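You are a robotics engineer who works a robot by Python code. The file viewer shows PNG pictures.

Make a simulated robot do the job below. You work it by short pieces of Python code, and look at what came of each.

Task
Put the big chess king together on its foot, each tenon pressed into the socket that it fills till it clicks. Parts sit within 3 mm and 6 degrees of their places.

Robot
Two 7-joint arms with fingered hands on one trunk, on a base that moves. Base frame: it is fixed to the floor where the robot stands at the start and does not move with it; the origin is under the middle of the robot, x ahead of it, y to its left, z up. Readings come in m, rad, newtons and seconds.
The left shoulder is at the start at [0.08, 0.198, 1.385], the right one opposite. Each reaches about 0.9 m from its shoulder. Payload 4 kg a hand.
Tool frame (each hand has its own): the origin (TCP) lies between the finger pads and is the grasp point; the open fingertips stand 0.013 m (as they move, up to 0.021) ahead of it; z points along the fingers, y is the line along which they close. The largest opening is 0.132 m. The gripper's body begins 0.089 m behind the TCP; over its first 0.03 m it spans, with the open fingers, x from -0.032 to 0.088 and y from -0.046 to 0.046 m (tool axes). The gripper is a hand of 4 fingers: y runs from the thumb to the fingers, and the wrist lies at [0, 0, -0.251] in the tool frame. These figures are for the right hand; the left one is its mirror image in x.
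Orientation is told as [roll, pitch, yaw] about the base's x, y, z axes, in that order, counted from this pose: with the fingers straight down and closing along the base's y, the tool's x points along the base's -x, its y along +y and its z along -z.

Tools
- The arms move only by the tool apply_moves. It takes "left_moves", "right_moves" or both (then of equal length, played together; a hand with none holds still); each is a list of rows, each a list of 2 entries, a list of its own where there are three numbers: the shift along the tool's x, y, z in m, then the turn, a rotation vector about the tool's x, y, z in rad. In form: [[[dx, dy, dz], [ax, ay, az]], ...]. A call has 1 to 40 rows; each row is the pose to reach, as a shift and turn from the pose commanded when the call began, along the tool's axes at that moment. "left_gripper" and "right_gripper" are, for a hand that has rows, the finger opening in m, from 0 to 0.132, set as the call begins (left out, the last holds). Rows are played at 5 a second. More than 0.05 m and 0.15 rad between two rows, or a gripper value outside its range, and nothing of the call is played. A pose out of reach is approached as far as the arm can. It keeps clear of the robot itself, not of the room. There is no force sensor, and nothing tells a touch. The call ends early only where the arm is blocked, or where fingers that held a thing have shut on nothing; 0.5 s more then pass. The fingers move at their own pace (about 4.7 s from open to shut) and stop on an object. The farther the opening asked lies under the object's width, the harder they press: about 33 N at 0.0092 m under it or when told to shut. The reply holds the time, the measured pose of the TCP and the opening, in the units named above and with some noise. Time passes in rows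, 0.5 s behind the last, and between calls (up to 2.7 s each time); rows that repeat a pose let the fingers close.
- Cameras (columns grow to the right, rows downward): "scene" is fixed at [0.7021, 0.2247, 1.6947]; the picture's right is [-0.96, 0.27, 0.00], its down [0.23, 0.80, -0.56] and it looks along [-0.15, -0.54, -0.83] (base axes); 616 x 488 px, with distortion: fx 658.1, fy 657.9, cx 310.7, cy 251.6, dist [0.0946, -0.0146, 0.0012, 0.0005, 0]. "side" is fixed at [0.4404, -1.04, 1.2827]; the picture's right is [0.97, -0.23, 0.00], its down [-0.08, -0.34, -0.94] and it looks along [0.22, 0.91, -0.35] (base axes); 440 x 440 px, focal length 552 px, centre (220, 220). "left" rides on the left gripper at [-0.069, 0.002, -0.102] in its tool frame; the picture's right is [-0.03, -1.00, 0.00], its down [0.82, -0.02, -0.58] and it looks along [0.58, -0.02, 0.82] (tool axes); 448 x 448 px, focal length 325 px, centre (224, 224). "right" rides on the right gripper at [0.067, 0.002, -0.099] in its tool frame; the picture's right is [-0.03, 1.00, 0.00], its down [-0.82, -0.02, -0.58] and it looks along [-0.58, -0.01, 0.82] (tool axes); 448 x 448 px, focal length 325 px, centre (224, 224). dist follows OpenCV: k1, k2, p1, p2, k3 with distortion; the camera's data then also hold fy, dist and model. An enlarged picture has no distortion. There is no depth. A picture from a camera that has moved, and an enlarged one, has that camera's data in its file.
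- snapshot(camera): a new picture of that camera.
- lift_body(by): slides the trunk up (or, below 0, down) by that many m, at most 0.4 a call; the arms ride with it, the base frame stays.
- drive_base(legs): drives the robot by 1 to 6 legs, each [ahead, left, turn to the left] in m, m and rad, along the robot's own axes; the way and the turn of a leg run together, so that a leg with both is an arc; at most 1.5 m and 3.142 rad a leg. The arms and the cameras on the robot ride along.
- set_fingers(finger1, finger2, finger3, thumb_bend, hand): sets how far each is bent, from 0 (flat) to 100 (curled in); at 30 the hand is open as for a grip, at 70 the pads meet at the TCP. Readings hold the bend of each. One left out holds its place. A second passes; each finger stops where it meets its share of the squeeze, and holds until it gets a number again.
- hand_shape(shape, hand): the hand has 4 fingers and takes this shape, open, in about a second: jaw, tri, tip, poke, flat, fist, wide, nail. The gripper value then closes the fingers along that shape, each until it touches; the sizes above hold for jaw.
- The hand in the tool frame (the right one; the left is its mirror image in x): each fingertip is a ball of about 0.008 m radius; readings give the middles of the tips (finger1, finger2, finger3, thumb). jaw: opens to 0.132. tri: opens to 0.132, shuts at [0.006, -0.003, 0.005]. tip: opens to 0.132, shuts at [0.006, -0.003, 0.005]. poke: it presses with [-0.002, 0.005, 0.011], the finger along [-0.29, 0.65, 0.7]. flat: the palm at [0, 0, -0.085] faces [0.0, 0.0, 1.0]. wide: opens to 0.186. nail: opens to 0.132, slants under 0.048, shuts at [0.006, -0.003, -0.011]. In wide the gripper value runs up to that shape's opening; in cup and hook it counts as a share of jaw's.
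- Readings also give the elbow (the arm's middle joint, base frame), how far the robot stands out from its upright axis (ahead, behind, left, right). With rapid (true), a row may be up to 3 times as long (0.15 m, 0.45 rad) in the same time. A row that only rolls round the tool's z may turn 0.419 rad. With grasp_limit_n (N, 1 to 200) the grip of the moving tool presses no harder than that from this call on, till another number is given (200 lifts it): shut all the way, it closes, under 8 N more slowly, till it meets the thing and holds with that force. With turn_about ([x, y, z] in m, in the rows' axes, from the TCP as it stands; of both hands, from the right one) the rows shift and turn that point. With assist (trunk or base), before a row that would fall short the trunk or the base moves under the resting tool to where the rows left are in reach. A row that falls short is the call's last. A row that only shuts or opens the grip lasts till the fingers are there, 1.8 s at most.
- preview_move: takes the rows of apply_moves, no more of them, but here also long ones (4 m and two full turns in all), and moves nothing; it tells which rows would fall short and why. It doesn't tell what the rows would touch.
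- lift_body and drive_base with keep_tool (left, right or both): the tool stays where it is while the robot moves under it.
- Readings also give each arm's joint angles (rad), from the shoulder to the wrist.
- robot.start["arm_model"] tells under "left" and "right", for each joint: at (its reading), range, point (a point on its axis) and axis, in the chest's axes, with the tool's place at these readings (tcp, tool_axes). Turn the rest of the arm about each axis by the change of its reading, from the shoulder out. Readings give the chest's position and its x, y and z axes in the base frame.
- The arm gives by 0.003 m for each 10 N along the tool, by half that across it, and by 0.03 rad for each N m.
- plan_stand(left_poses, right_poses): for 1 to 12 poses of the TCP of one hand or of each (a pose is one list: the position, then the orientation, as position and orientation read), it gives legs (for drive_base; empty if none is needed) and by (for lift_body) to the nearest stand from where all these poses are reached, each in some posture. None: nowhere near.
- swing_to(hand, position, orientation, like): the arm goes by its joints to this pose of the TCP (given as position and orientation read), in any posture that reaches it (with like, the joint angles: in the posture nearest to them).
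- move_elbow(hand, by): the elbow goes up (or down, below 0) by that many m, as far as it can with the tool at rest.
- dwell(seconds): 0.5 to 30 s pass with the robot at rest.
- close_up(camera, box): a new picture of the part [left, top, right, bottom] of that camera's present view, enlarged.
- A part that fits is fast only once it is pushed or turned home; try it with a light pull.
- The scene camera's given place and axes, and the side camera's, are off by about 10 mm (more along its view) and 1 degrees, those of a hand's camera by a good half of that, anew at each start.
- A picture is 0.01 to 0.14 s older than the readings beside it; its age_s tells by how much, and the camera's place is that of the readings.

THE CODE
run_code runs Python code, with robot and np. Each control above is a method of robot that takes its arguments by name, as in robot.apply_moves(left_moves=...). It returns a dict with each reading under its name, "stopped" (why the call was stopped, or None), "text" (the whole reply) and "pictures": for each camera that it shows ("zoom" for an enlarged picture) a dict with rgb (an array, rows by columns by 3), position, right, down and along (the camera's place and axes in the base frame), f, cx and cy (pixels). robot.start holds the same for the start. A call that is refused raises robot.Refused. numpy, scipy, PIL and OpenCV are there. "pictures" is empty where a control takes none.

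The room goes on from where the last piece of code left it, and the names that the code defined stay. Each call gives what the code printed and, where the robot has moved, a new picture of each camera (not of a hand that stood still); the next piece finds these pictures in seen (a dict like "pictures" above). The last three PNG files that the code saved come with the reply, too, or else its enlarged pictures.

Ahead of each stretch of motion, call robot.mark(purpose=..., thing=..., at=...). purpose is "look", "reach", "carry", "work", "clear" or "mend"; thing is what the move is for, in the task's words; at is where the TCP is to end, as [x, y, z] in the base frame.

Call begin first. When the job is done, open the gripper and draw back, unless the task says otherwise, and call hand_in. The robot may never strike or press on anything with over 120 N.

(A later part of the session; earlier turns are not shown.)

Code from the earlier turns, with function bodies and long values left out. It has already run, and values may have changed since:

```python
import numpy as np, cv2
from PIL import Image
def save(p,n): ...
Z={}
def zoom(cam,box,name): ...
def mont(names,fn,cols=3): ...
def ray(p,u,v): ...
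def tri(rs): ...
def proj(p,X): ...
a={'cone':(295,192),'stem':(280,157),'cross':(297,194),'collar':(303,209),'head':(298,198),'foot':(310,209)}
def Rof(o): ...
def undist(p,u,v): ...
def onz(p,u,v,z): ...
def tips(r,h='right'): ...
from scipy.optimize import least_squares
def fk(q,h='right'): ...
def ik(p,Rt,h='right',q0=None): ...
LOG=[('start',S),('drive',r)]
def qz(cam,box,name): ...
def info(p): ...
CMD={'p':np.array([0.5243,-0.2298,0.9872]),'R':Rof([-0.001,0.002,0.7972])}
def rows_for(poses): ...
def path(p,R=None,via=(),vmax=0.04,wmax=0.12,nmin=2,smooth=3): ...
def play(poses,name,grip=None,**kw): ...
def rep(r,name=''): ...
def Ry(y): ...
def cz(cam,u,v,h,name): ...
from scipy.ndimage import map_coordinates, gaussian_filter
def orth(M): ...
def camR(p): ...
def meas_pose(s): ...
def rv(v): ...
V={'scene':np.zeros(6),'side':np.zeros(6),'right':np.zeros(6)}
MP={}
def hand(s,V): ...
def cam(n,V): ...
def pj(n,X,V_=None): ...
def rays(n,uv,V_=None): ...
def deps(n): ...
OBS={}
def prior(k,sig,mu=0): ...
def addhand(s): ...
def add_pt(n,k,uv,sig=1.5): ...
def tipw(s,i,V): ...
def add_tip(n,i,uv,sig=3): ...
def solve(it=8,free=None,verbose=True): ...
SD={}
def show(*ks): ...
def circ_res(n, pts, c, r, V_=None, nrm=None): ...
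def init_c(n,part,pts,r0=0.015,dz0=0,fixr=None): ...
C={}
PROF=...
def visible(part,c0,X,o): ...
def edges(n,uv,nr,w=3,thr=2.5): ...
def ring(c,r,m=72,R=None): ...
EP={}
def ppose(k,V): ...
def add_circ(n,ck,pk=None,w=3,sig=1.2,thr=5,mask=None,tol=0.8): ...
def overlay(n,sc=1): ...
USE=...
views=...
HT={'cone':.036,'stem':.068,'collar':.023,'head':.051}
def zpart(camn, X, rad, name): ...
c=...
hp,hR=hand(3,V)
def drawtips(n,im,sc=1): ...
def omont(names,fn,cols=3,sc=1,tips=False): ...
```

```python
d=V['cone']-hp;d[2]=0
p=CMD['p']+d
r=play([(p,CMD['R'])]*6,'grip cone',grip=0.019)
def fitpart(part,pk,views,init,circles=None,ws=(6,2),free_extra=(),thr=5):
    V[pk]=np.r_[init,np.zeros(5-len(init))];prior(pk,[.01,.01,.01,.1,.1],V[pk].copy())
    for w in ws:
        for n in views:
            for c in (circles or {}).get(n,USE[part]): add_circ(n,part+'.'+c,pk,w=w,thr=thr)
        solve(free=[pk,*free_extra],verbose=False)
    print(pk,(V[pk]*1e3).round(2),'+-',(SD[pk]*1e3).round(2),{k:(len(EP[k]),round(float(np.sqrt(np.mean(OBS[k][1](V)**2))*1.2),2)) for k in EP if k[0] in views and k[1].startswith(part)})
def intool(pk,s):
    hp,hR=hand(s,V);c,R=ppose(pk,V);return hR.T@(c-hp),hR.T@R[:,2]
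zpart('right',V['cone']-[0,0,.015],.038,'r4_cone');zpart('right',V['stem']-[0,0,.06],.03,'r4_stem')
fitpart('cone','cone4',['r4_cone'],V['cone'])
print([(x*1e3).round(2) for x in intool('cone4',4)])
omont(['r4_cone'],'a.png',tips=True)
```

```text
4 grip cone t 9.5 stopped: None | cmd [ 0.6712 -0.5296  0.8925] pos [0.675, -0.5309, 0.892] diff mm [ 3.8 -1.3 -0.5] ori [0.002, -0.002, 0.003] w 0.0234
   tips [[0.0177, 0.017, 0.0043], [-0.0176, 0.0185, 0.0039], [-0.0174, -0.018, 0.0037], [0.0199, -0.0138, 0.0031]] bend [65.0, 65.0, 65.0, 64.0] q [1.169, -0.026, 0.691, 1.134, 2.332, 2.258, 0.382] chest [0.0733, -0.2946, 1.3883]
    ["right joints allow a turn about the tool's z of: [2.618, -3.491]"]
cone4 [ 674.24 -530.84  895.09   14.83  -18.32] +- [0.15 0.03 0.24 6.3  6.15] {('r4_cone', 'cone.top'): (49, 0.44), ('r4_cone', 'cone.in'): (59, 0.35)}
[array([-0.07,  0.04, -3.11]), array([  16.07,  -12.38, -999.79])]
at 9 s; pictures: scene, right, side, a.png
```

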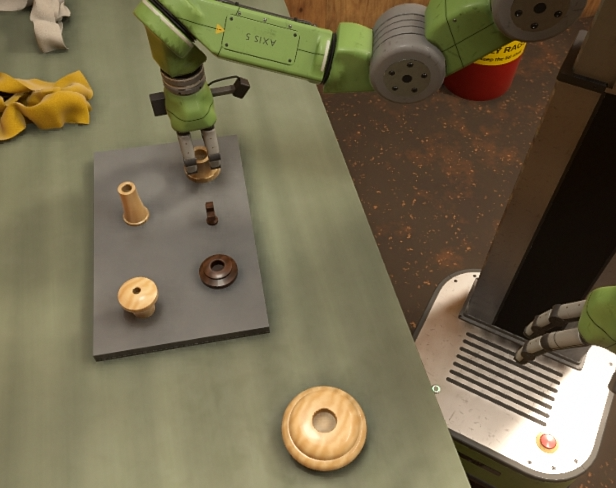

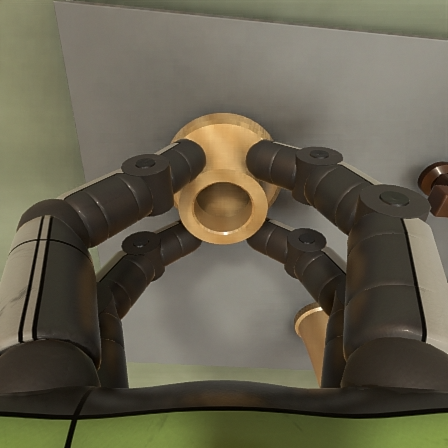

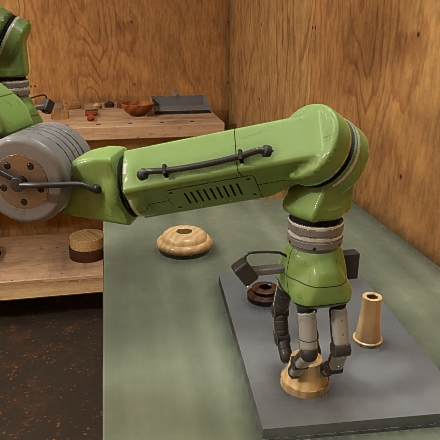

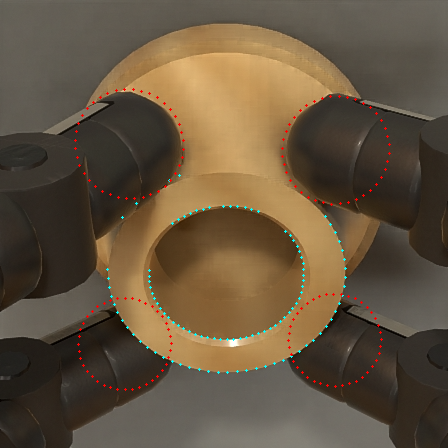

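```python
def fmask(n,X):
    s=Z[n]['stop'];addhand(s);hp,hR=hand(s,V);o,_=cam(n,V);S_=[]
    for t in LOG[s][1]['right_fingertips']: 
        sg=1 if len(S_)<2 else -1;t=np.array(t);x0=.018*(1 if len(S_) in(0,3) else -1)
        k=np.array([t,[.5*(t[0]+x0),t[1]+sg*.015,t[2]-.014],[x0,t[1]*.6+sg*.036,-.04],[x0,sg*.034,-.09]])
        u=np.linspace(0,3,25);S_.append(np.c_[np.array([np.interp(u,range(4),k[:,j]) for j in range(3)]).T@hR.T+hp,np.interp(u,range(4),[.0095,.013,.014,.014])])
    S_=np.vstack(S_);d=X-o;L=np.linalg.norm(d,axis=1);d=d/L[:,None];q=S_[:,:3]-o
    t=np.minimum(d@q.T,L[:,None]);dist=np.linalg.norm(d[:,None]*t[...,None]-q[None],axis=2)
    return (dist>S_[:,3]).all(1)
def fitpart(part,pk,views,init,circles=None,ws=(6,2),free_extra=(),thr=4,mask=fmask):
    V[pk]=np.r_[init,np.zeros(5-len(init))];prior(pk,[.01,.01,.01,.1,.1],V[pk].copy())
    for w in ws:
        for n in views:
            for c in (circles or {}).get(n,USE[part]): add_circ(n,part+'.'+c,pk,w=w,thr=thr,mask=mask)
        solve(free=[pk,*free_extra],verbose=False)
    print(pk,(V[pk]*1e3).round(2),'+-',(SD[pk]*1e3).round(2),{k:(len(EP[k]),round(float(np.sqrt(np.mean(OBS[k][1](V)**2))*1.2),2)) for k in EP if k[0] in views and k[1].startswith(part)})
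np.set_printoptions(suppress=True,linewidth=200)
for w in (8,2):
    for c in ['rim','bot']: add_circ('r4_stem','stem.'+c,w=w)
    solve(free=['h4'],verbose=False)
fitpart('cone','cone4',['r4_cone'],V['cone4'][:3]+V['h4'][:3],ws=(6,3,2));print([(x*1e3).round(2) for x in intool('cone4',4)],hand(4,V)[0]-CMD['p'])
robot.mark(purpose='carry',thing='lowest body part of the chess king',at=[0.6086,-0.0591,0.912])
r=play(path(CMD['p']+[0,0,0.04],vmax=0.014),'lift cone')
s=len(LOG)-1;addhand(s);hp,hR=hand(s,V);c=hp+hR@intool('cone4',4)[0]
zpart('right',c-[0,0,.015],.038,'r5_cone');zpart('side',c-[0,0,.028],.04,'sd5');zpart('scene',c-[0,0,.02],.04,'sc5')
fitpart('cone','cone5',['r5_cone'],c,ws=(6,3,2));print([(x*1e3).round(2) for x in intool('cone5',5)])
omont(['r5_cone','sd5','sc5'],'a.png')
```

```text
cone4 [ 674.7  -530.72  894.81   -4.47    9.14] +- [0.07 0.03 0.11 2.37 1.91] {('r4_cone', 'cone.top'): (47, 0.18), ('r4_cone', 'cone.in'): (62, 0.18), ('r4_cone', 'cone.bot'): (20, 0.13), ('r4_cone', 'cone.rim'): (8, 0.12)}
[array([-0.51,  0.14, -2.86]), array([  -6.25,    5.4 , -999.97])] [ 0.00299545 -0.00121659 -0.00054533]
5 lift cone t 11.0 stopped: None | cmd [ 0.6712 -0.5296  0.9325] pos [0.673, -0.5308, 0.9332] diff mm [ 1.8 -1.2  0.7] ori [0.0, 0.0, 0.003] w 0.0228
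   tips [[0.0177, 0.017, 0.0043], [-0.0176, 0.0185, 0.0039], [-0.0174, -0.018, 0.0037], [0.0199, -0.0138, 0.0031]] bend [65.0, 65.0, 65.0, 64.0] q [1.169, -0.065, 0.82, 1.136, 2.217, 2.423, 0.269] chest [0.0739, -0.2948, 1.3883]
    ["right joints allow a turn about the tool's z of: [2.967, -3.491]"]
cone5 [ 673.56 -530.64  935.95   -6.87    8.25] +- [0.06 0.03 0.1  2.28 1.85] {('r5_cone', 'cone.top'): (49, 0.18), ('r5_cone', 'cone.in'): (61, 0.17), ('r5_cone', 'cone.rim'): (21, 0.25), ('r5_cone', 'cone.bot'): (20, 0.16)}
[array([-0.56,  0.15, -2.75]), array([  -8.27,    6.85, -999.94])]
at 11 s; pictures: scene, right, side, a.png
```

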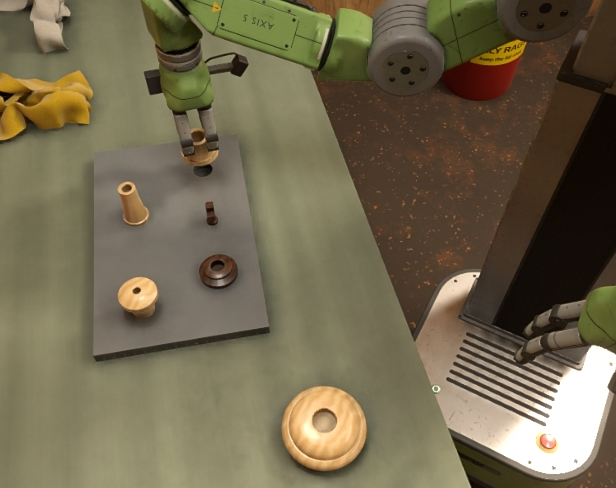

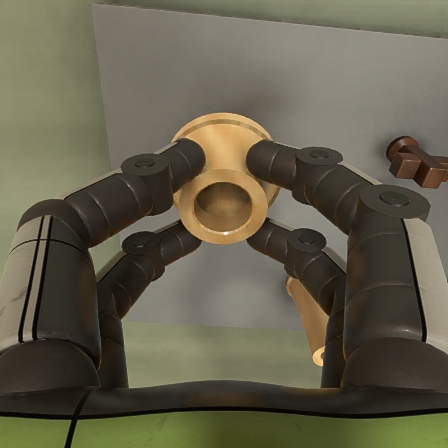

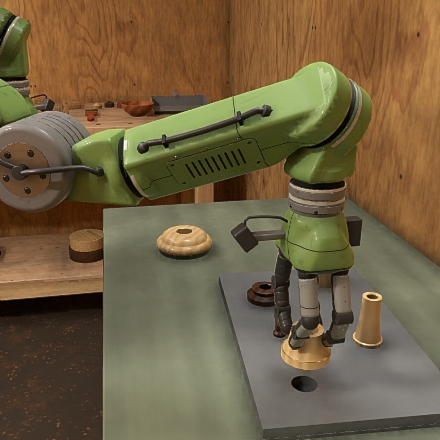

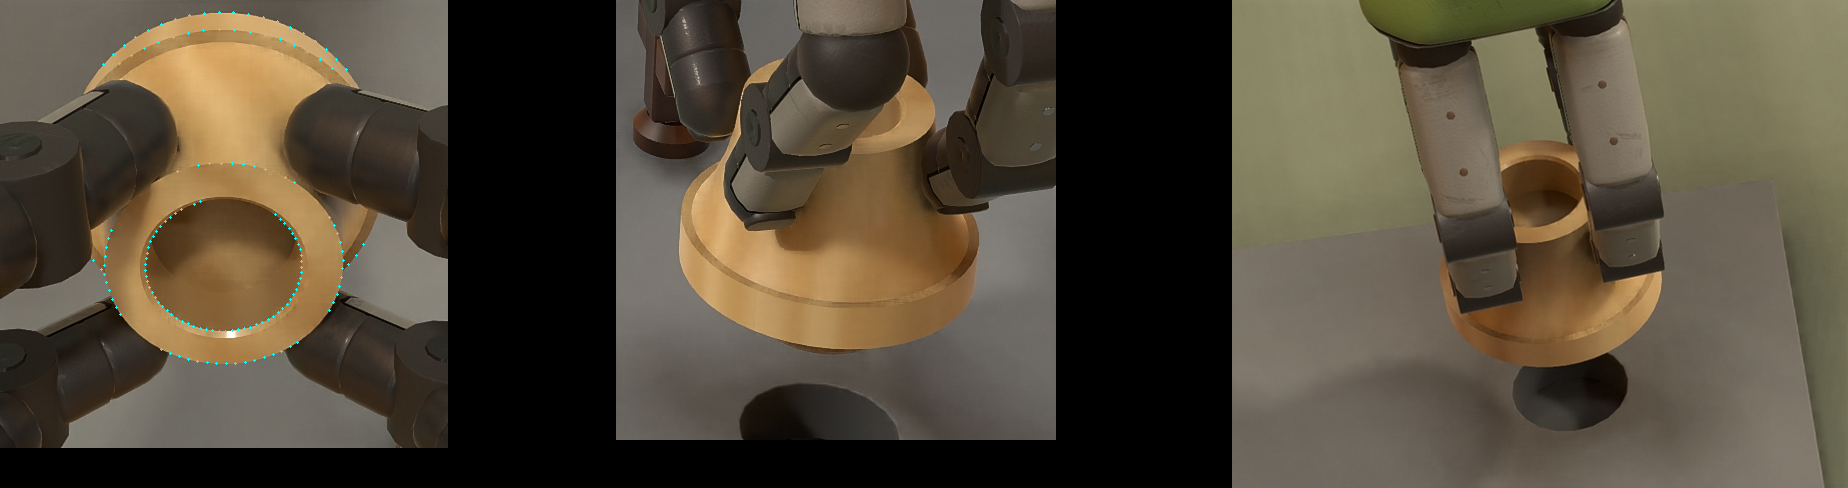

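```python
def upright(ax_tool,R):
    a_=R@ax_tool;return rv(np.cross(a_,[0,0,1.]))@R
ct,at=intool('cone5',5)
Rg=upright(at,Ry(0));tgt=V['foot']+[0,0,.036+.012+.005]
BIAS=np.array([0.001,-0.001,0.0])
p=tgt-Rg@ct-BIAS
ps=path(p,Rg,via=[[0.658,-0.50,0.985],[0.612,-0.10,0.975]],vmax=0.045)
print(np.array([q for q,_ in ps]).round(3))
print(robot.preview_move(right_moves=rows_for(ps))['text'])
r=play(ps,'over foot')
s=len(LOG)-1;addhand(s);hp,hR=hand(s,V);c=hp+hR@ct
zpart('right',c-[0,0,.015],.038,'r6_cone');zpart('right',V['foot']-[0,0,.015],.062,'r6_foot');zpart('side',c-[0,0,.04],.05,'sd6');zpart('scene',c-[0,0,.04],.06,'sc6')
omont(['r6_cone','r6_foot','sd6','sc6'],'a.png',cols=2)
```

```text
[[ 0.67  -0.528  0.936]
 [ 0.668 -0.522  0.946]
 [ 0.664 -0.511  0.96 ]
 [ 0.659 -0.489  0.971]
 [ 0.655 -0.459  0.977]
 [ 0.65  -0.423  0.979]
 [ 0.645 -0.383  0.981]
 [ 0.64  -0.341  0.981]
 [ 0.635 -0.297  0.98 ]
 [ 0.63  -0.254  0.979]
 [ 0.625 -0.211  0.976]
 [ 0.62  -0.171  0.973]
 [ 0.616 -0.136  0.969]
 [ 0.613 -0.105  0.963]
 [ 0.61  -0.082  0.953]
 [ 0.608 -0.069  0.941]
 [ 0.607 -0.061  0.932]
 [ 0.607 -0.058  0.929]]
every row is in reach
right fingertips at the last pose, as now bent (base frame): [[0.589, -0.043, 0.926], [0.625, -0.042, 0.926], [0.625, -0.078, 0.926], [0.587, -0.074, 0.927]]
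6 over foot t 15.1 stopped: None | cmd [ 0.6071 -0.0582  0.9294] pos [0.606, -0.058, 0.9301] diff mm [-1.1  0.2  0.7] ori [0.008, -0.004, 0.0] w 0.0228
   tips [[0.0177, 0.017, 0.0043], [-0.0176, 0.0185, 0.0039], [-0.0174, -0.018, 0.0037], [0.0199, -0.0138, 0.0031]] bend [65.0, 65.0, 65.0, 64.0] q [0.047, 0.19, 0.435, 1.295, 2.189, 2.463, 1.363] chest [0.073, -0.2916, 1.3909]
    ["right joints allow a turn about the tool's z of: [1.571, -4.712]"]
at 15 s; pictures: scene, right, side, a.png
```

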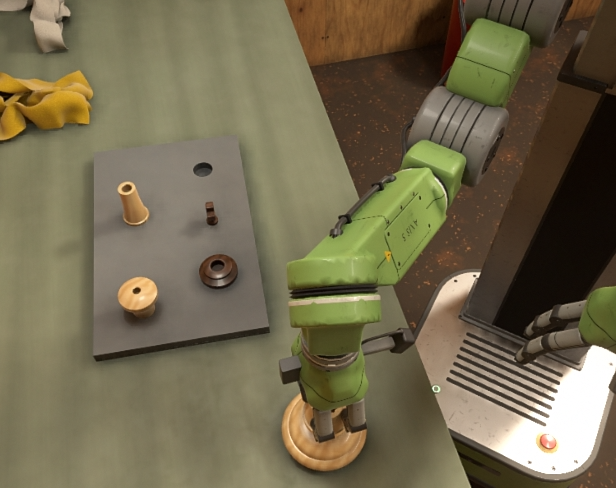

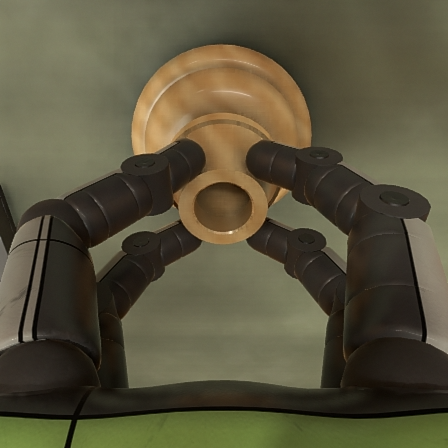

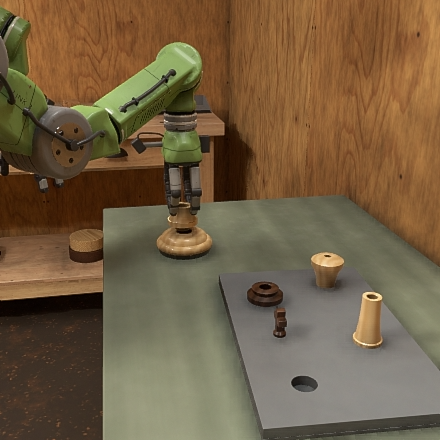

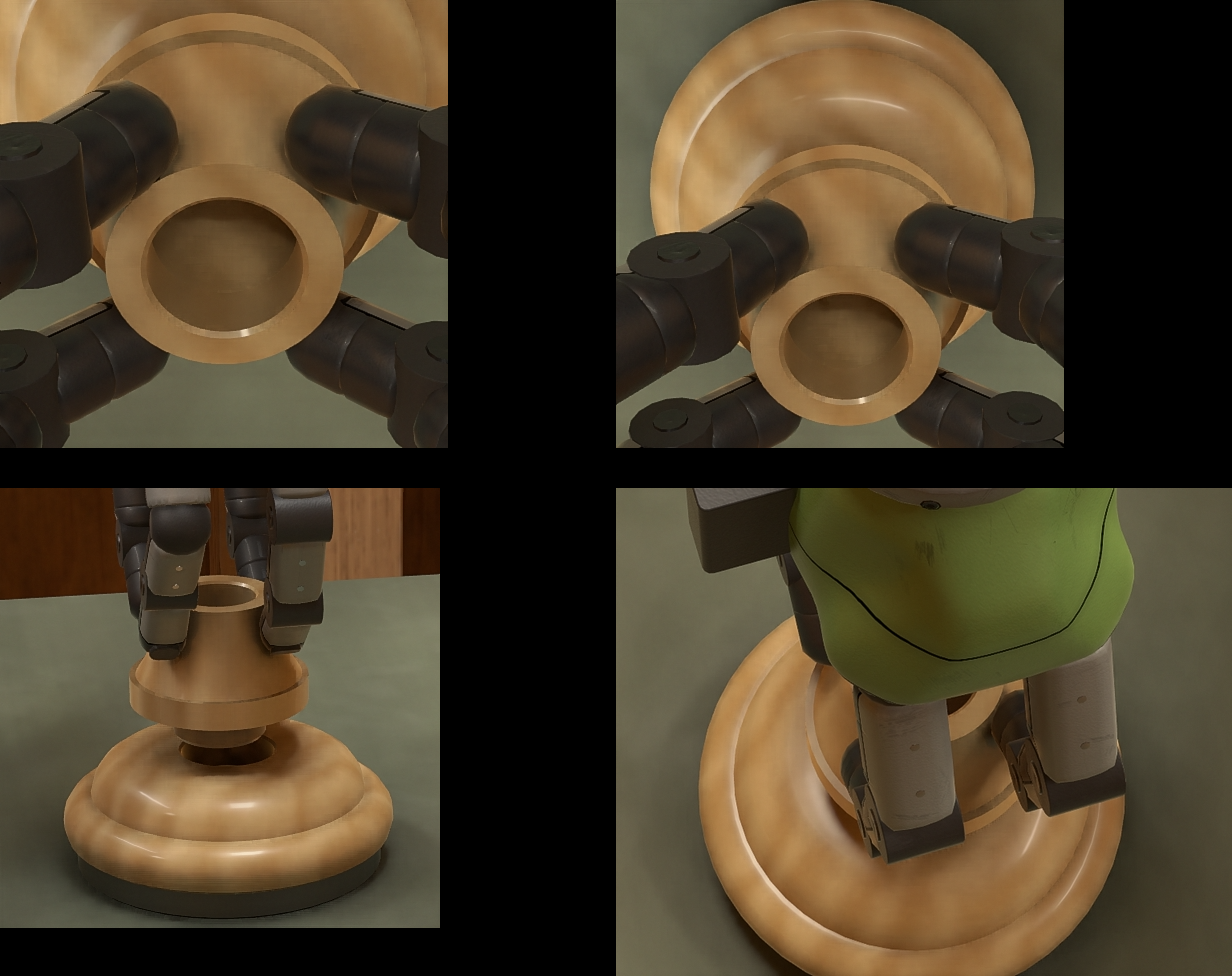

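```python
def occl(*parts):
    def m(n,X):
        ok=fmask(n,X)
        for part,pk in parts: ok&=visible(part,V[pk][:3],X,cam(n,V)[0])
        return ok
    return m
V['cone6']=np.r_[c,0,0]
for w in (6,2):
    add_circ('r6_foot','foot.step',w=w,thr=2.5,mask=occl(('cone','cone6')));solve(free=['h6'],verbose=False)
hp,hR=hand(6,V);c=hp+hR@ct
fitpart('cone','cone6',['r6_cone','sd6','sc6'],c,circles={'sd6':['top','rim','bot'],'sc6':['rim','bot']},ws=(3,2,1.5),free_extra=['h6'],thr=2.5)
add_circ('sd6','foot.step',w=2,thr=2.5,mask=occl(('cone','cone6')));add_circ('sc6','foot.step',w=2,thr=2.5,mask=occl(('cone','cone6')))
solve();show('right','side','h6','cone6','foot')
def tenon_off(pk,H,tk):
    c0,R=ppose(pk,V);return c0-R[:,2]*(H+.011)-V[tk][:3]
print('tenon end - socket',tenon_off('cone6',.036,'foot')*1e3,'hand-cmd',(hand(6,V)[0]-CMD['p'])*1e3,[(x*1e3).round(2) for x in intool('cone6',6)])
zpart('side',V['foot']+[0,0,.01],.02,'sd6b')
im=overlay('sd6b',2);c0,R=ppose('cone6',V)
for rr,dz in[(.015,-.046),(.015,-.047)]:
    for u,v in pj('sd6b',ring(c0+R[:,2]*dz,rr,40,R))*2: cv2.circle(im,(int(u),int(v)),1,(0,255,0),-1)
Image.fromarray(im).save('b.png')
omont(['r6_cone','r6_foot','sd6','sc6'],'a.png',cols=2)
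```

```text
cone6 [606.41 -58.74 932.53  -0.46   5.93] +- [0.07 0.09 0.07 2.33 1.84] {('r6_cone', 'cone.top'): (48, 0.21), ('r6_cone', 'cone.in'): (68, 0.23), ('r6_cone', 'cone.rim'): (21, 0.26), ('r6_cone', 'cone.bot'): (20, 0.17), ('sd6', 'cone.top'): (11, 0.14), ('sd6', 'cone.rim'): (41, 0.26), ('sd6', 'cone.bot'): (36, 0.21), ('sc6', 'cone.rim'): (15, 0.3), ('sc6', 'cone.bot'): (10, 0.38)}
chi2 274.6 n 3809 par 180
right [ -0.14   6.14 -17.49   4.     2.63  -1.69] +- [0.27 0.23 0.29 0.86 1.1  1.19]
side [ 6.51  9.3  -1.01 -1.26 -0.55 -4.83] +- [1.   0.55 0.96 0.55 1.2  0.66]
h6 [-0.12 -0.5  -0.17  0.54  0.14  0.02] +- [0.45 0.47 0.33 1.31 1.29 1.5 ]
cone6 [606.52 -58.39 932.6   -0.27   6.42] +- [0.48 0.49 0.38 2.43 2.03]
foot [608.71 -58.74 879.22] +- [0.47 0.49 0.4 ]
tenon end - socket [-2.49389517  0.33757877  6.38051476] hand-cmd [-1.18962691 -0.26561523  0.4868097 ] [array([-0.64,  0.14, -2.66]), array([ -10.28,    8.82, -999.91])]
at 15 s; pictures: b.png, a.png
```

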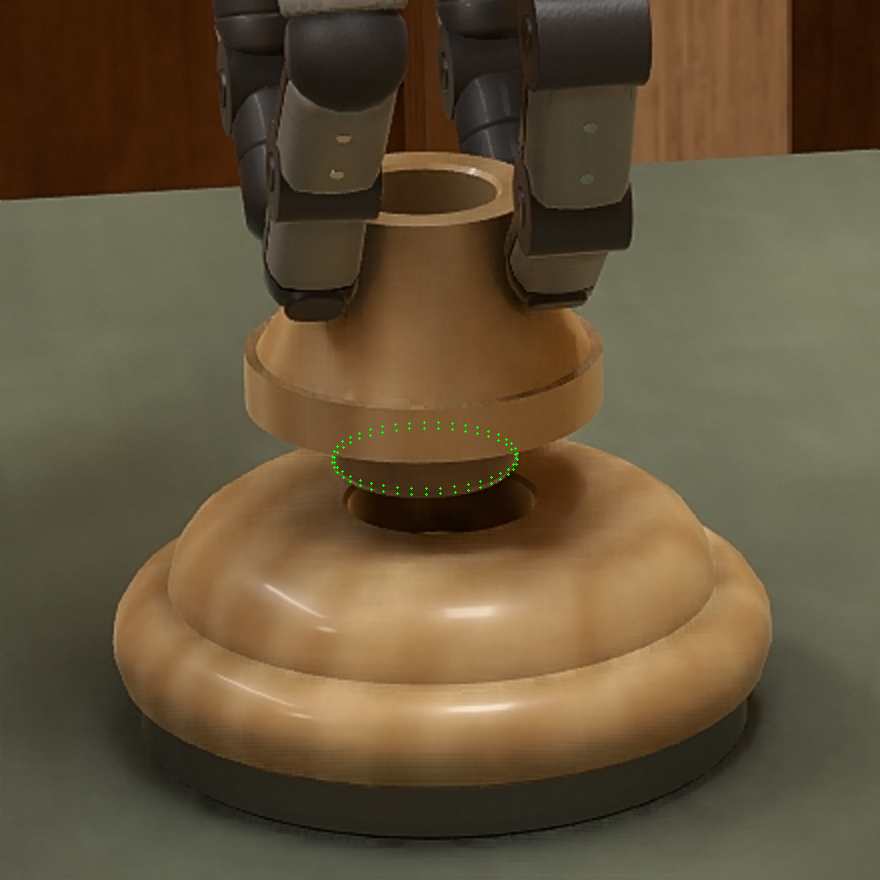

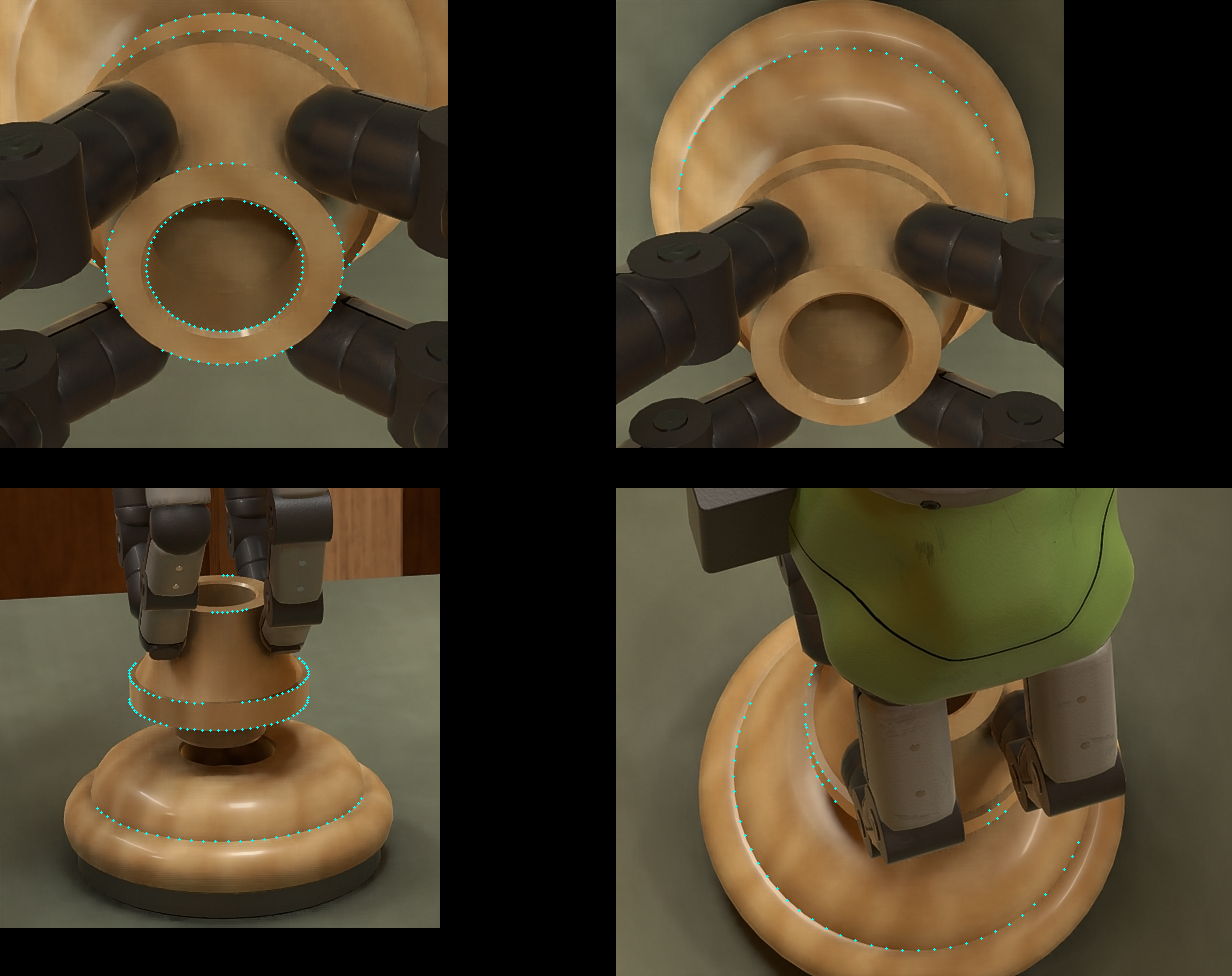

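```python
TL=.0115
def aim(pk,part,tk,gap,gain_rot=1.0):
    # commanded pose that puts the tenon's end 'gap' over the socket's mouth, upright
    s=len(LOG)-1;hp,hR=hand(s,V);c0,R=ppose(pk,V);end=c0-R[:,2]*(HT[part]+TL)
    dR=rv(gain_rot*np.cross(R[:,2],ppose(tk,V)[1][:,2]))
    newhp=V[tk][:3]+[0,0,gap]+dR@(hp-end)
    return CMD['p']+newhp-hp,dR@CMD['R']
GR={}
def measure(part,below,fixed=('side','scene'),pic=True,ws=(5,2,1.5),full=False):
    s=len(LOG)-1;addhand(s);hp,hR=hand(s,V);c=hp+hR@GR['c'];pk='%s%d'%(part,s);H=HT[part]
    bp,bk=below[-1];rad=max(PROF[part][1])
    zpart('right',c-[0,0,H*.42],max(rad*1.32,H*.5),'r%d_p'%s);MP[s]=meas_pose(s)
    zpart('right',V[bk][:3]-[0,0,-PROF[bp][0][0]*.45],max(max(PROF[bp][1])*1.25,.045),'r%d_b'%s)
    hp,hR=hand(s,V);c=hp+hR@GR['c'];ax=hR@GR['a'];V[pk]=np.r_[c,-ax[1],ax[0]]
    for w in (7,2):
        for i,(b_,k_) in enumerate(below):
            for ck in (USE[b_] if b_!='foot' else ['step']): add_circ('r%d_b'%s,b_+'.'+ck,k_,w=w,thr=2.5,mask=occl((part,pk),*below[i+1:]))
        solve(free=['h%d'%s],verbose=False)
    hp,hR=hand(s,V);c=hp+hR@GR['c'];views=['r%d_p'%s]
    if 'side' in fixed: zpart('side',c-[0,0,H*.7],.05,'sd%d'%s);views.append('sd%d'%s)
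    if 'scene' in fixed: zpart('scene',c-[0,0,H*.7],.05,'sc%d'%s);views.append('sc%d'%s)
    fitpart(part,pk,views,np.r_[c,-ax[1],ax[0]],circles={'sc%d'%s:['rim','bot'],'sd%d'%s:[x for x in USE[part] if x!='in']},ws=ws,free_extra=['h%d'%s],thr=2.5)
    if full: solve()
    GR['c'],GR['a']=intool(pk,s);c0,R=ppose(pk,V)
    print('tenon end - socket mm',((c0-R[:,2]*(H+TL)-V[bk][:3])*1e3).round(2),'shoulder gap',round((c0[2]-H-V[bk][2])*1e3,2),'| hand-cmd',((hand(s,V)[0]-CMD['p'])*1e3).round(2),'| in tool',(GR['c']*1e3).round(2),(GR['a']*1e3).round(1),'h',(V['h%d'%s]*1e3).round(2))
    if pic: omont(views+['r%d_b'%s],'a.png',cols=2)
    return pk
GR['c'],GR['a']=intool('cone6',6)
p,R=aim('cone6','cone','foot',0.001)
r=play(path(p,R,nmin=3),'cone at mouth')
STACK=[('foot','foot')]
pk=measure('cone',STACK)
```

```text
7 cone at mouth t 16.1 stopped: None | cmd [ 0.6093 -0.0586  0.9246] pos [0.6096, -0.0586, 0.9243] diff mm [ 0.3 -0.  -0.3] ori [0.005, -0.01, 0.002] w 0.0228
   tips [[0.0177, 0.017, 0.0043], [-0.0176, 0.0185, 0.0039], [-0.0174, -0.018, 0.0037], [0.0199, -0.0138, 0.0031]] bend [65.0, 65.0, 65.0, 64.0] q [0.051, 0.201, 0.414, 1.292, 2.208, 2.426, 1.386] chest [0.0731, -0.2915, 1.3909]
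    ["right joints allow a turn about the tool's z of: [1.571, -4.538]"]
cone7 [610.02 -58.62 927.05  -2.88  -1.24] +- [0.07 0.08 0.07 2.3  1.87] {('r7_p', 'cone.top'): (49, 0.17), ('r7_p', 'cone.in'): (69, 0.16), ('r7_p', 'cone.rim'): (22, 0.28), ('r7_p', 'cone.bot'): (19, 0.19), ('sd7', 'cone.rim'): (39, 0.21), ('sd7', 'cone.bot'): (37, 0.19), ('sc7', 'cone.rim'): (15, 0.37), ('sd7', 'cone.top'): (11, 0.19), ('sc7', 'cone.bot'): (10, 0.32)}
tenon end - socket mm [ 1.37 -0.02  0.33] shoulder gap 11.83 | hand-cmd [ 0.13 -0.15 -0.2 ] | in tool [-0.64  0.13 -2.68] [  -9.8    9.1 -999.9] h [-0.43 -0.01  0.36  1.06 -0.05 -0.04]
at 16 s; pictures: scene, right, side, a.png
```

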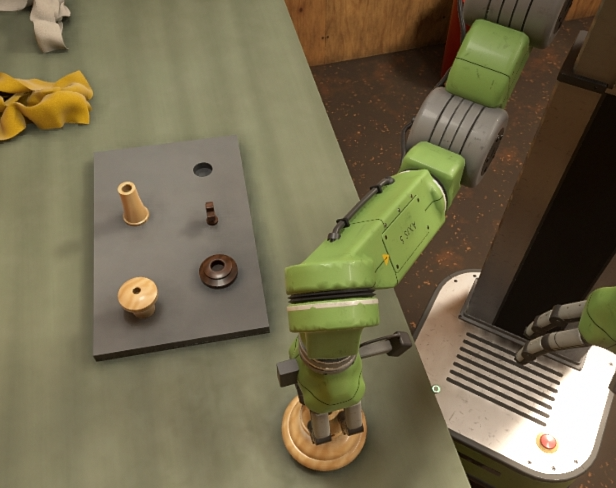

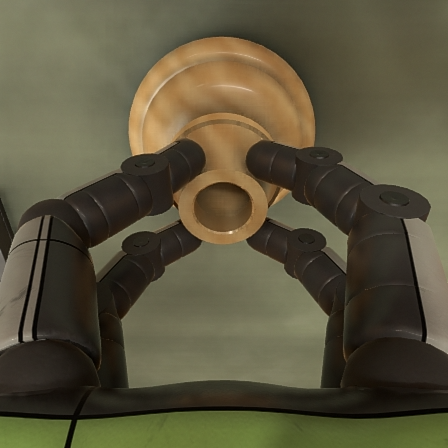

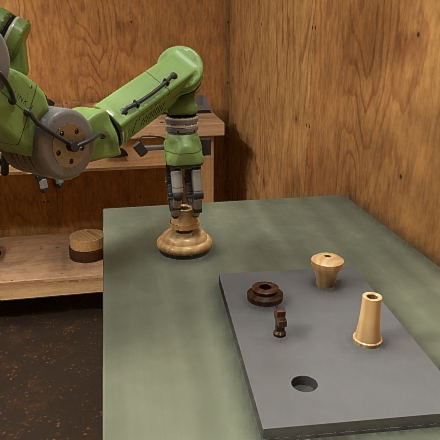

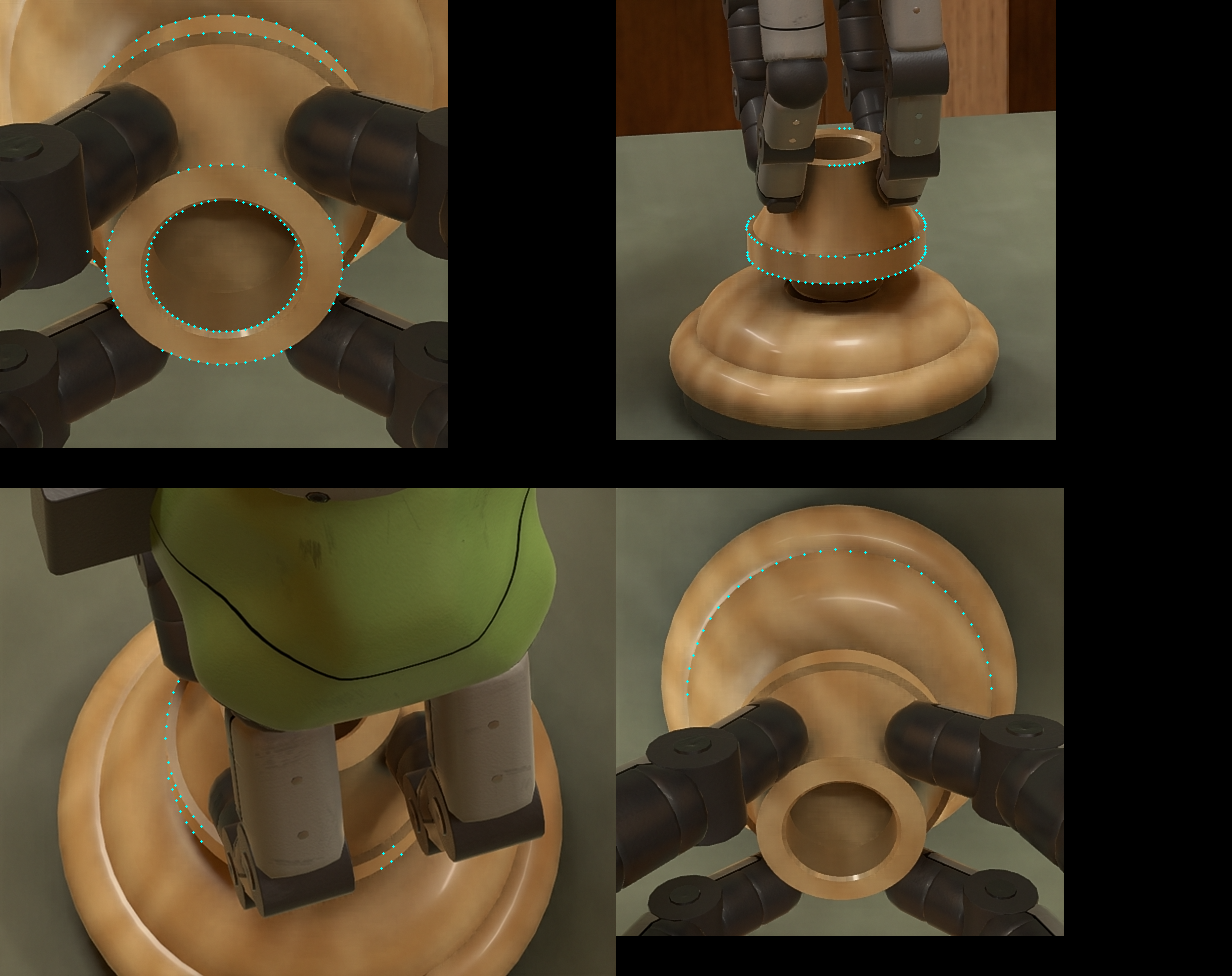

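```python
p0=CMD['p']+[-0.0011,0,0];R=CMD['R']
robot.mark(purpose='work',thing='tenon of the lowest body part into the foot',at=(p0-[0,0,.012]).tolist())
r=play([(p0-[0,0,z],R) for z in (0.0002,0.001,0.003,0.006,0.009,0.0115,0.013)],'cone in')
pk=measure('cone',STACK)
```

```text
8 cone in t 17.6 stopped: None | cmd [ 0.6082 -0.0586  0.9116] pos [0.6071, -0.0596, 0.9145] diff mm [-1.1 -1.   2.9] ori [0.008, -0.012, 0.002] w 0.0228
   tips [[0.0177, 0.017, 0.0043], [-0.0176, 0.0185, 0.0039], [-0.0174, -0.018, 0.0037], [0.0199, -0.0138, 0.0031]] bend [65.0, 65.0, 65.0, 64.0] q [0.049, 0.202, 0.382, 1.297, 2.246, 2.374, 1.424] chest [0.0727, -0.2918, 1.3909]
    ["right joints allow a turn about the tool's z of: [1.571, -4.538]"]
cone8 [608.42 -58.98 916.27  -1.84  -1.59] +- [0.06 0.08 0.07 2.32 1.88] {('r8_p', 'cone.top'): (46, 0.17), ('r8_p', 'cone.in'): (69, 0.19), ('r8_p', 'cone.rim'): (21, 0.17), ('r8_p', 'cone.bot'): (20, 0.19), ('sd8', 'cone.top'): (11, 0.27), ('sd8', 'cone.rim'): (43, 0.22), ('sd8', 'cone.bot'): (29, 0.32), ('sc8', 'cone.rim'): (15, 0.27), ('sc8', 'cone.bot'): (11, 0.27)}
tenon end - socket mm [ -0.22  -0.32 -10.45] shoulder gap 1.05 | hand-cmd [-0.39 -0.52  1.95] | in tool [-0.65  0.15 -2.75] [ -11.3    9.8 -999.9] h [ 0.44  0.01 -0.88  0.36 -0.24 -0.  ]
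at 18 s; pictures: scene, right, side, a.png
```

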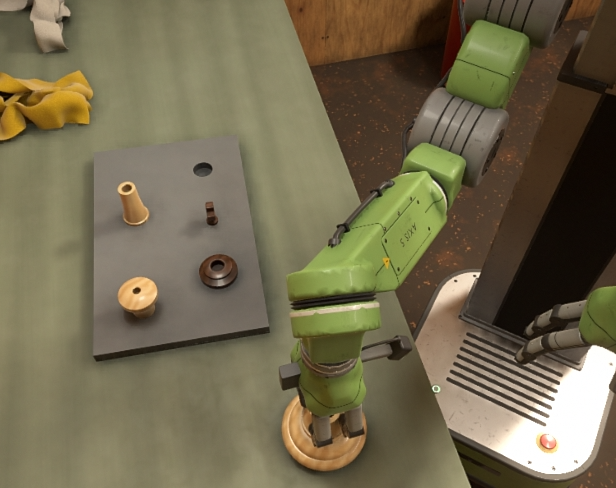

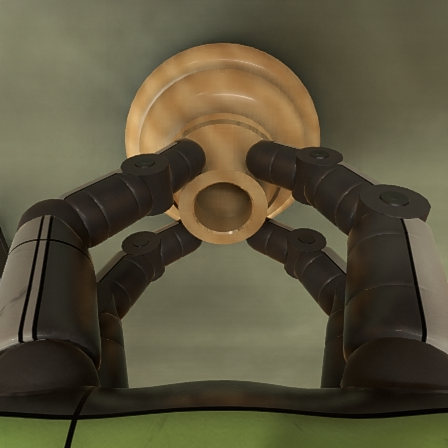

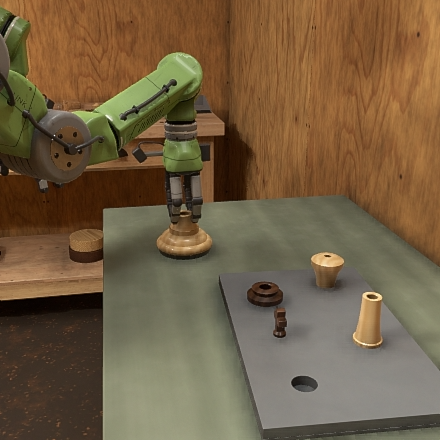

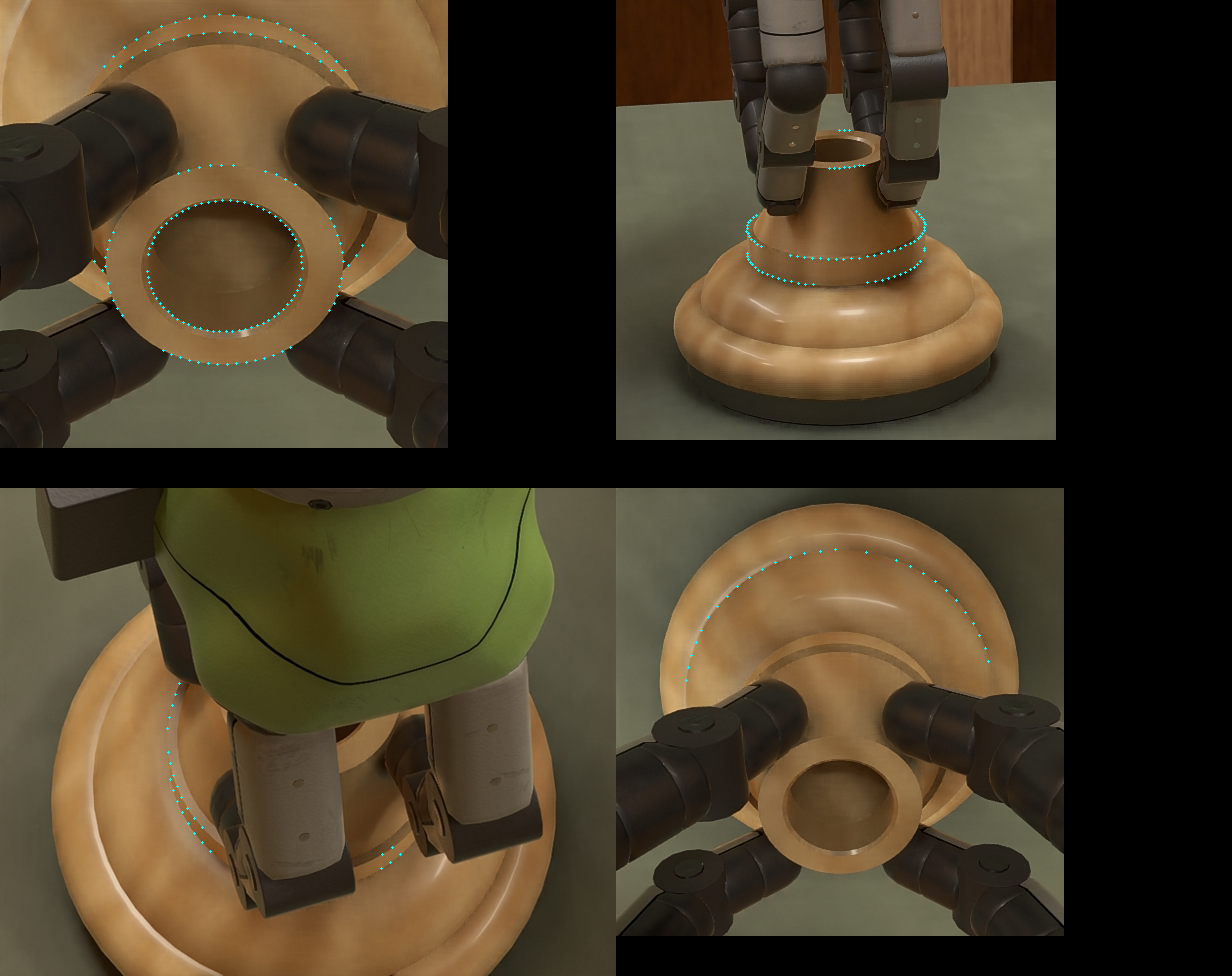

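```python
p0=CMD['p'].copy()
r=play([(p0-[0,0,z],R) for z in (0.002,0.004,0.006)],'cone press')
pk=measure('cone',STACK)
```

```text
9 cone press t 18.6 stopped: None | cmd [ 0.6082 -0.0586  0.9056] pos [0.6087, -0.0584, 0.9128] diff mm [0.5 0.2 7.2] ori [0.011, -0.017, 0.003] w 0.0233
   tips [[0.0177, 0.017, 0.0043], [-0.0176, 0.0185, 0.0039], [-0.0174, -0.018, 0.0037], [0.0199, -0.0138, 0.0031]] bend [65.0, 65.0, 65.0, 64.0] q [0.051, 0.209, 0.372, 1.293, 2.262, 2.356, 1.435] chest [0.0699, -0.2925, 1.3928]
    ["right joints allow a turn about the tool's z of: [1.571, -4.538]"]
cone9 [608.7  -58.77 915.24  -0.6   -0.34] +- [0.07 0.08 0.07 2.34 1.92] {('r9_p', 'cone.top'): (48, 0.18), ('r9_p', 'cone.in'): (69, 0.18), ('r9_p', 'cone.rim'): (21, 0.2), ('r9_p', 'cone.bot'): (19, 0.21), ('sd9', 'cone.rim'): (41, 0.22), ('sd9', 'cone.bot'): (29, 0.26), ('sc9', 'cone.rim'): (15, 0.31), ('sc9', 'cone.bot'): (12, 0.52), ('sd9', 'cone.top'): (11, 0.21)}
tenon end - socket mm [  0.    -0.06 -11.47] shoulder gap 0.03 | hand-cmd [-0.12 -0.32  6.7 ] | in tool [-0.68  0.18 -2.97] [ -16.3   12.8 -999.8] h [-0.42 -0.03 -0.51  0.68 -0.22 -0.  ]
at 19 s; pictures: scene, side, a.png
```

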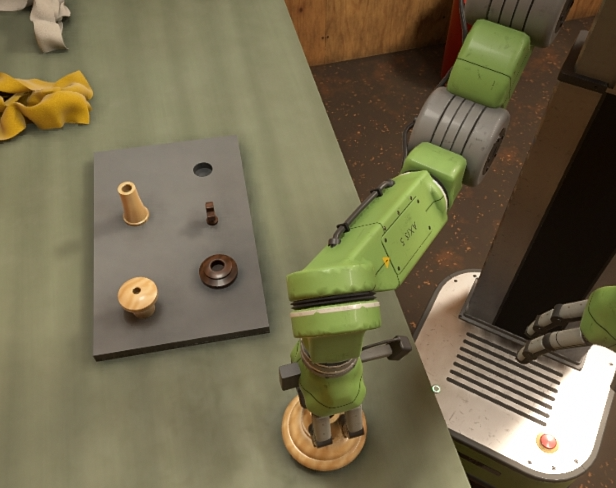

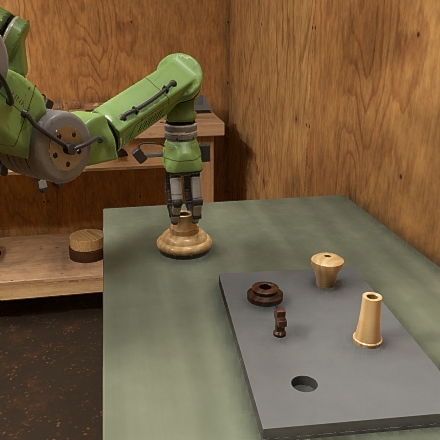

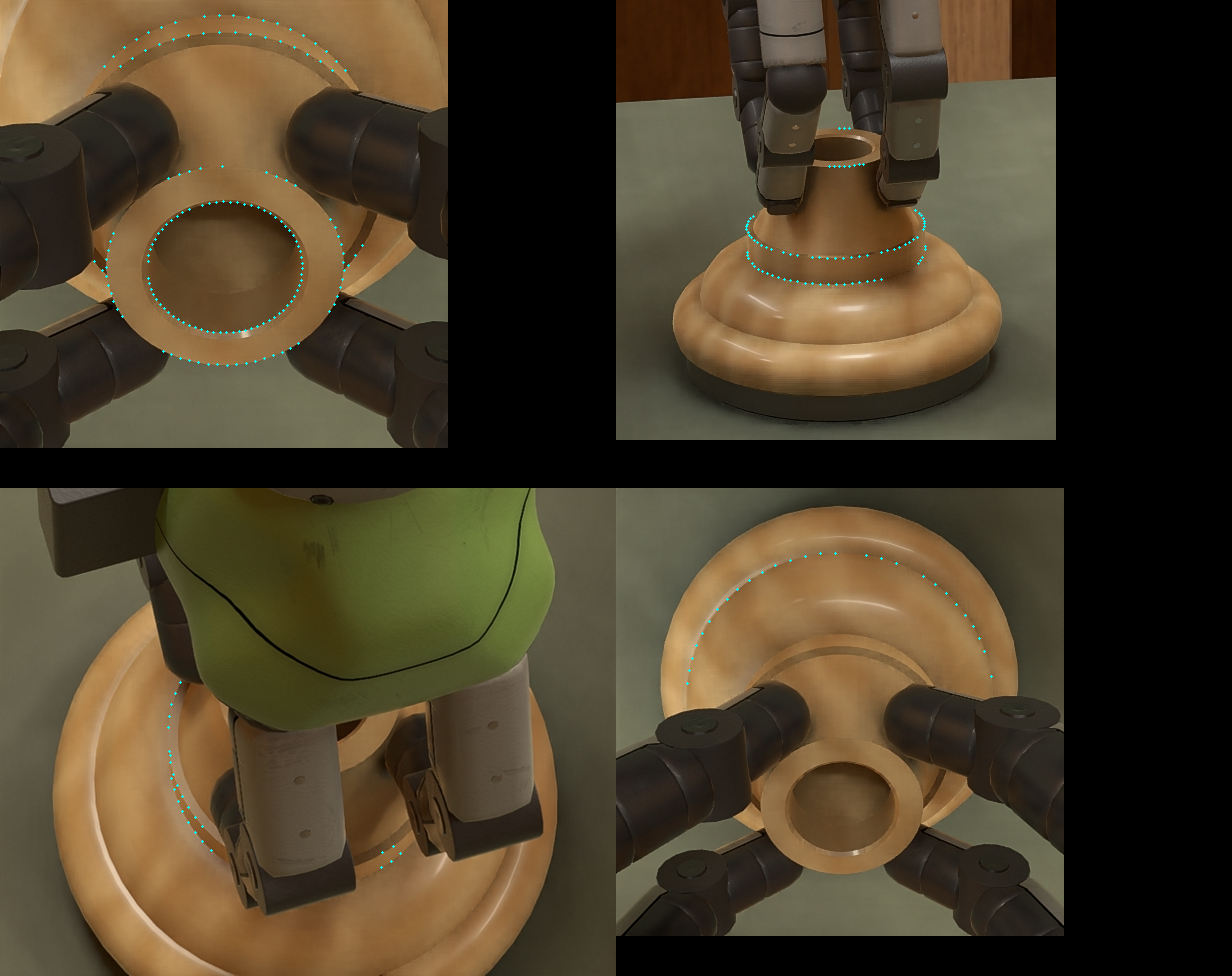

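```python
p0=CMD['p'].copy()
robot.mark(purpose='work',thing='light pull on the lowest body part',at=(p0+[0,0,.0095]).tolist())
r=play([(p0+[0.0003,0,z],R) for z in (0.004,0.0075,0.0095)],'cone pull')
def fixfit(part,pk,init,tag,above=(),cams=('side','scene'),ws=(5,2,1.5),circles=None):
    # pose of a part from the fixed cameras only
    views=[]
    for cm in cams:
        n='%s%d_%s'%({'side':'sd','scene':'sc'}[cm],len(LOG)-1,tag);zpart(cm,np.array(init[:3])+[0,0,PROF[part][0][0]*.5],.06,n);views.append(n)
    cs=circles or (['step'] if part=='foot' else [x for x in USE[part] if x!='in'])
    fitpart(part,pk,views,init,circles={n:cs for n in views},ws=ws,thr=2.5,mask=occl(*above));return views
s=len(LOG)-1;addhand(s);hp,hR=hand(s,V)
v1=fixfit('cone','cone10',hp+hR@GR['c'],'c');v2=fixfit('foot','foot10',V['foot']+[0,0,.0007],'f',above=[('cone','cone10')])
zpart('right',V['cone10'][:3]-[0,0,.015],.038,'r10_p')
print((V['cone10'][:3]-V['foot10'][:3])*1e3,(V['foot10'][:3]-V['foot'])*1e3)
omont(v1+v2,'a.png',cols=2)
```

```text
10 cone pull t 19.7 stopped: None | cmd [ 0.6085 -0.0586  0.9151] pos [0.6087, -0.0585, 0.9132] diff mm [ 0.2  0.1 -1.9] ori [0.006, -0.011, 0.003] w 0.0232
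   tips [[0.0177, 0.017, 0.0043], [-0.0176, 0.0185, 0.0039], [-0.0184, -0.0171, 0.0039], [0.0199, -0.0138, 0.0031]] bend [65.0, 65.0, 65.0, 64.0] q [0.049, 0.201, 0.382, 1.299, 2.244, 2.377, 1.424] chest [0.0735, -0.2914, 1.3923]
    ["right joints allow a turn about the tool's z of: [1.571, -4.538]"]
cone10 [608.64 -58.85 915.27   0.     1.46] +- [0.1  0.14 0.09 4.36 3.4 ] {('sd10_c', 'cone.top'): (12, 0.15), ('sd10_c', 'cone.rim'): (44, 0.22), ('sd10_c', 'cone.bot'): (33, 0.45), ('sc10_c', 'cone.rim'): (12, 0.24), ('sc10_c', 'cone.bot'): (10, 0.16)}
foot10 [608.63 -58.77 879.2   -0.55  -1.2 ] +- [0.07 0.07 0.23 7.65 3.88] {('sd10_f', 'foot.step'): (31, 0.08), ('sc10_f', 'foot.step'): (36, 0.14)}
[ 0.00452077 -0.08552765 36.0672882 ] [-0.07334018 -0.02580531 -0.01896276]
at 20 s; pictures: scene, side, a.png
```

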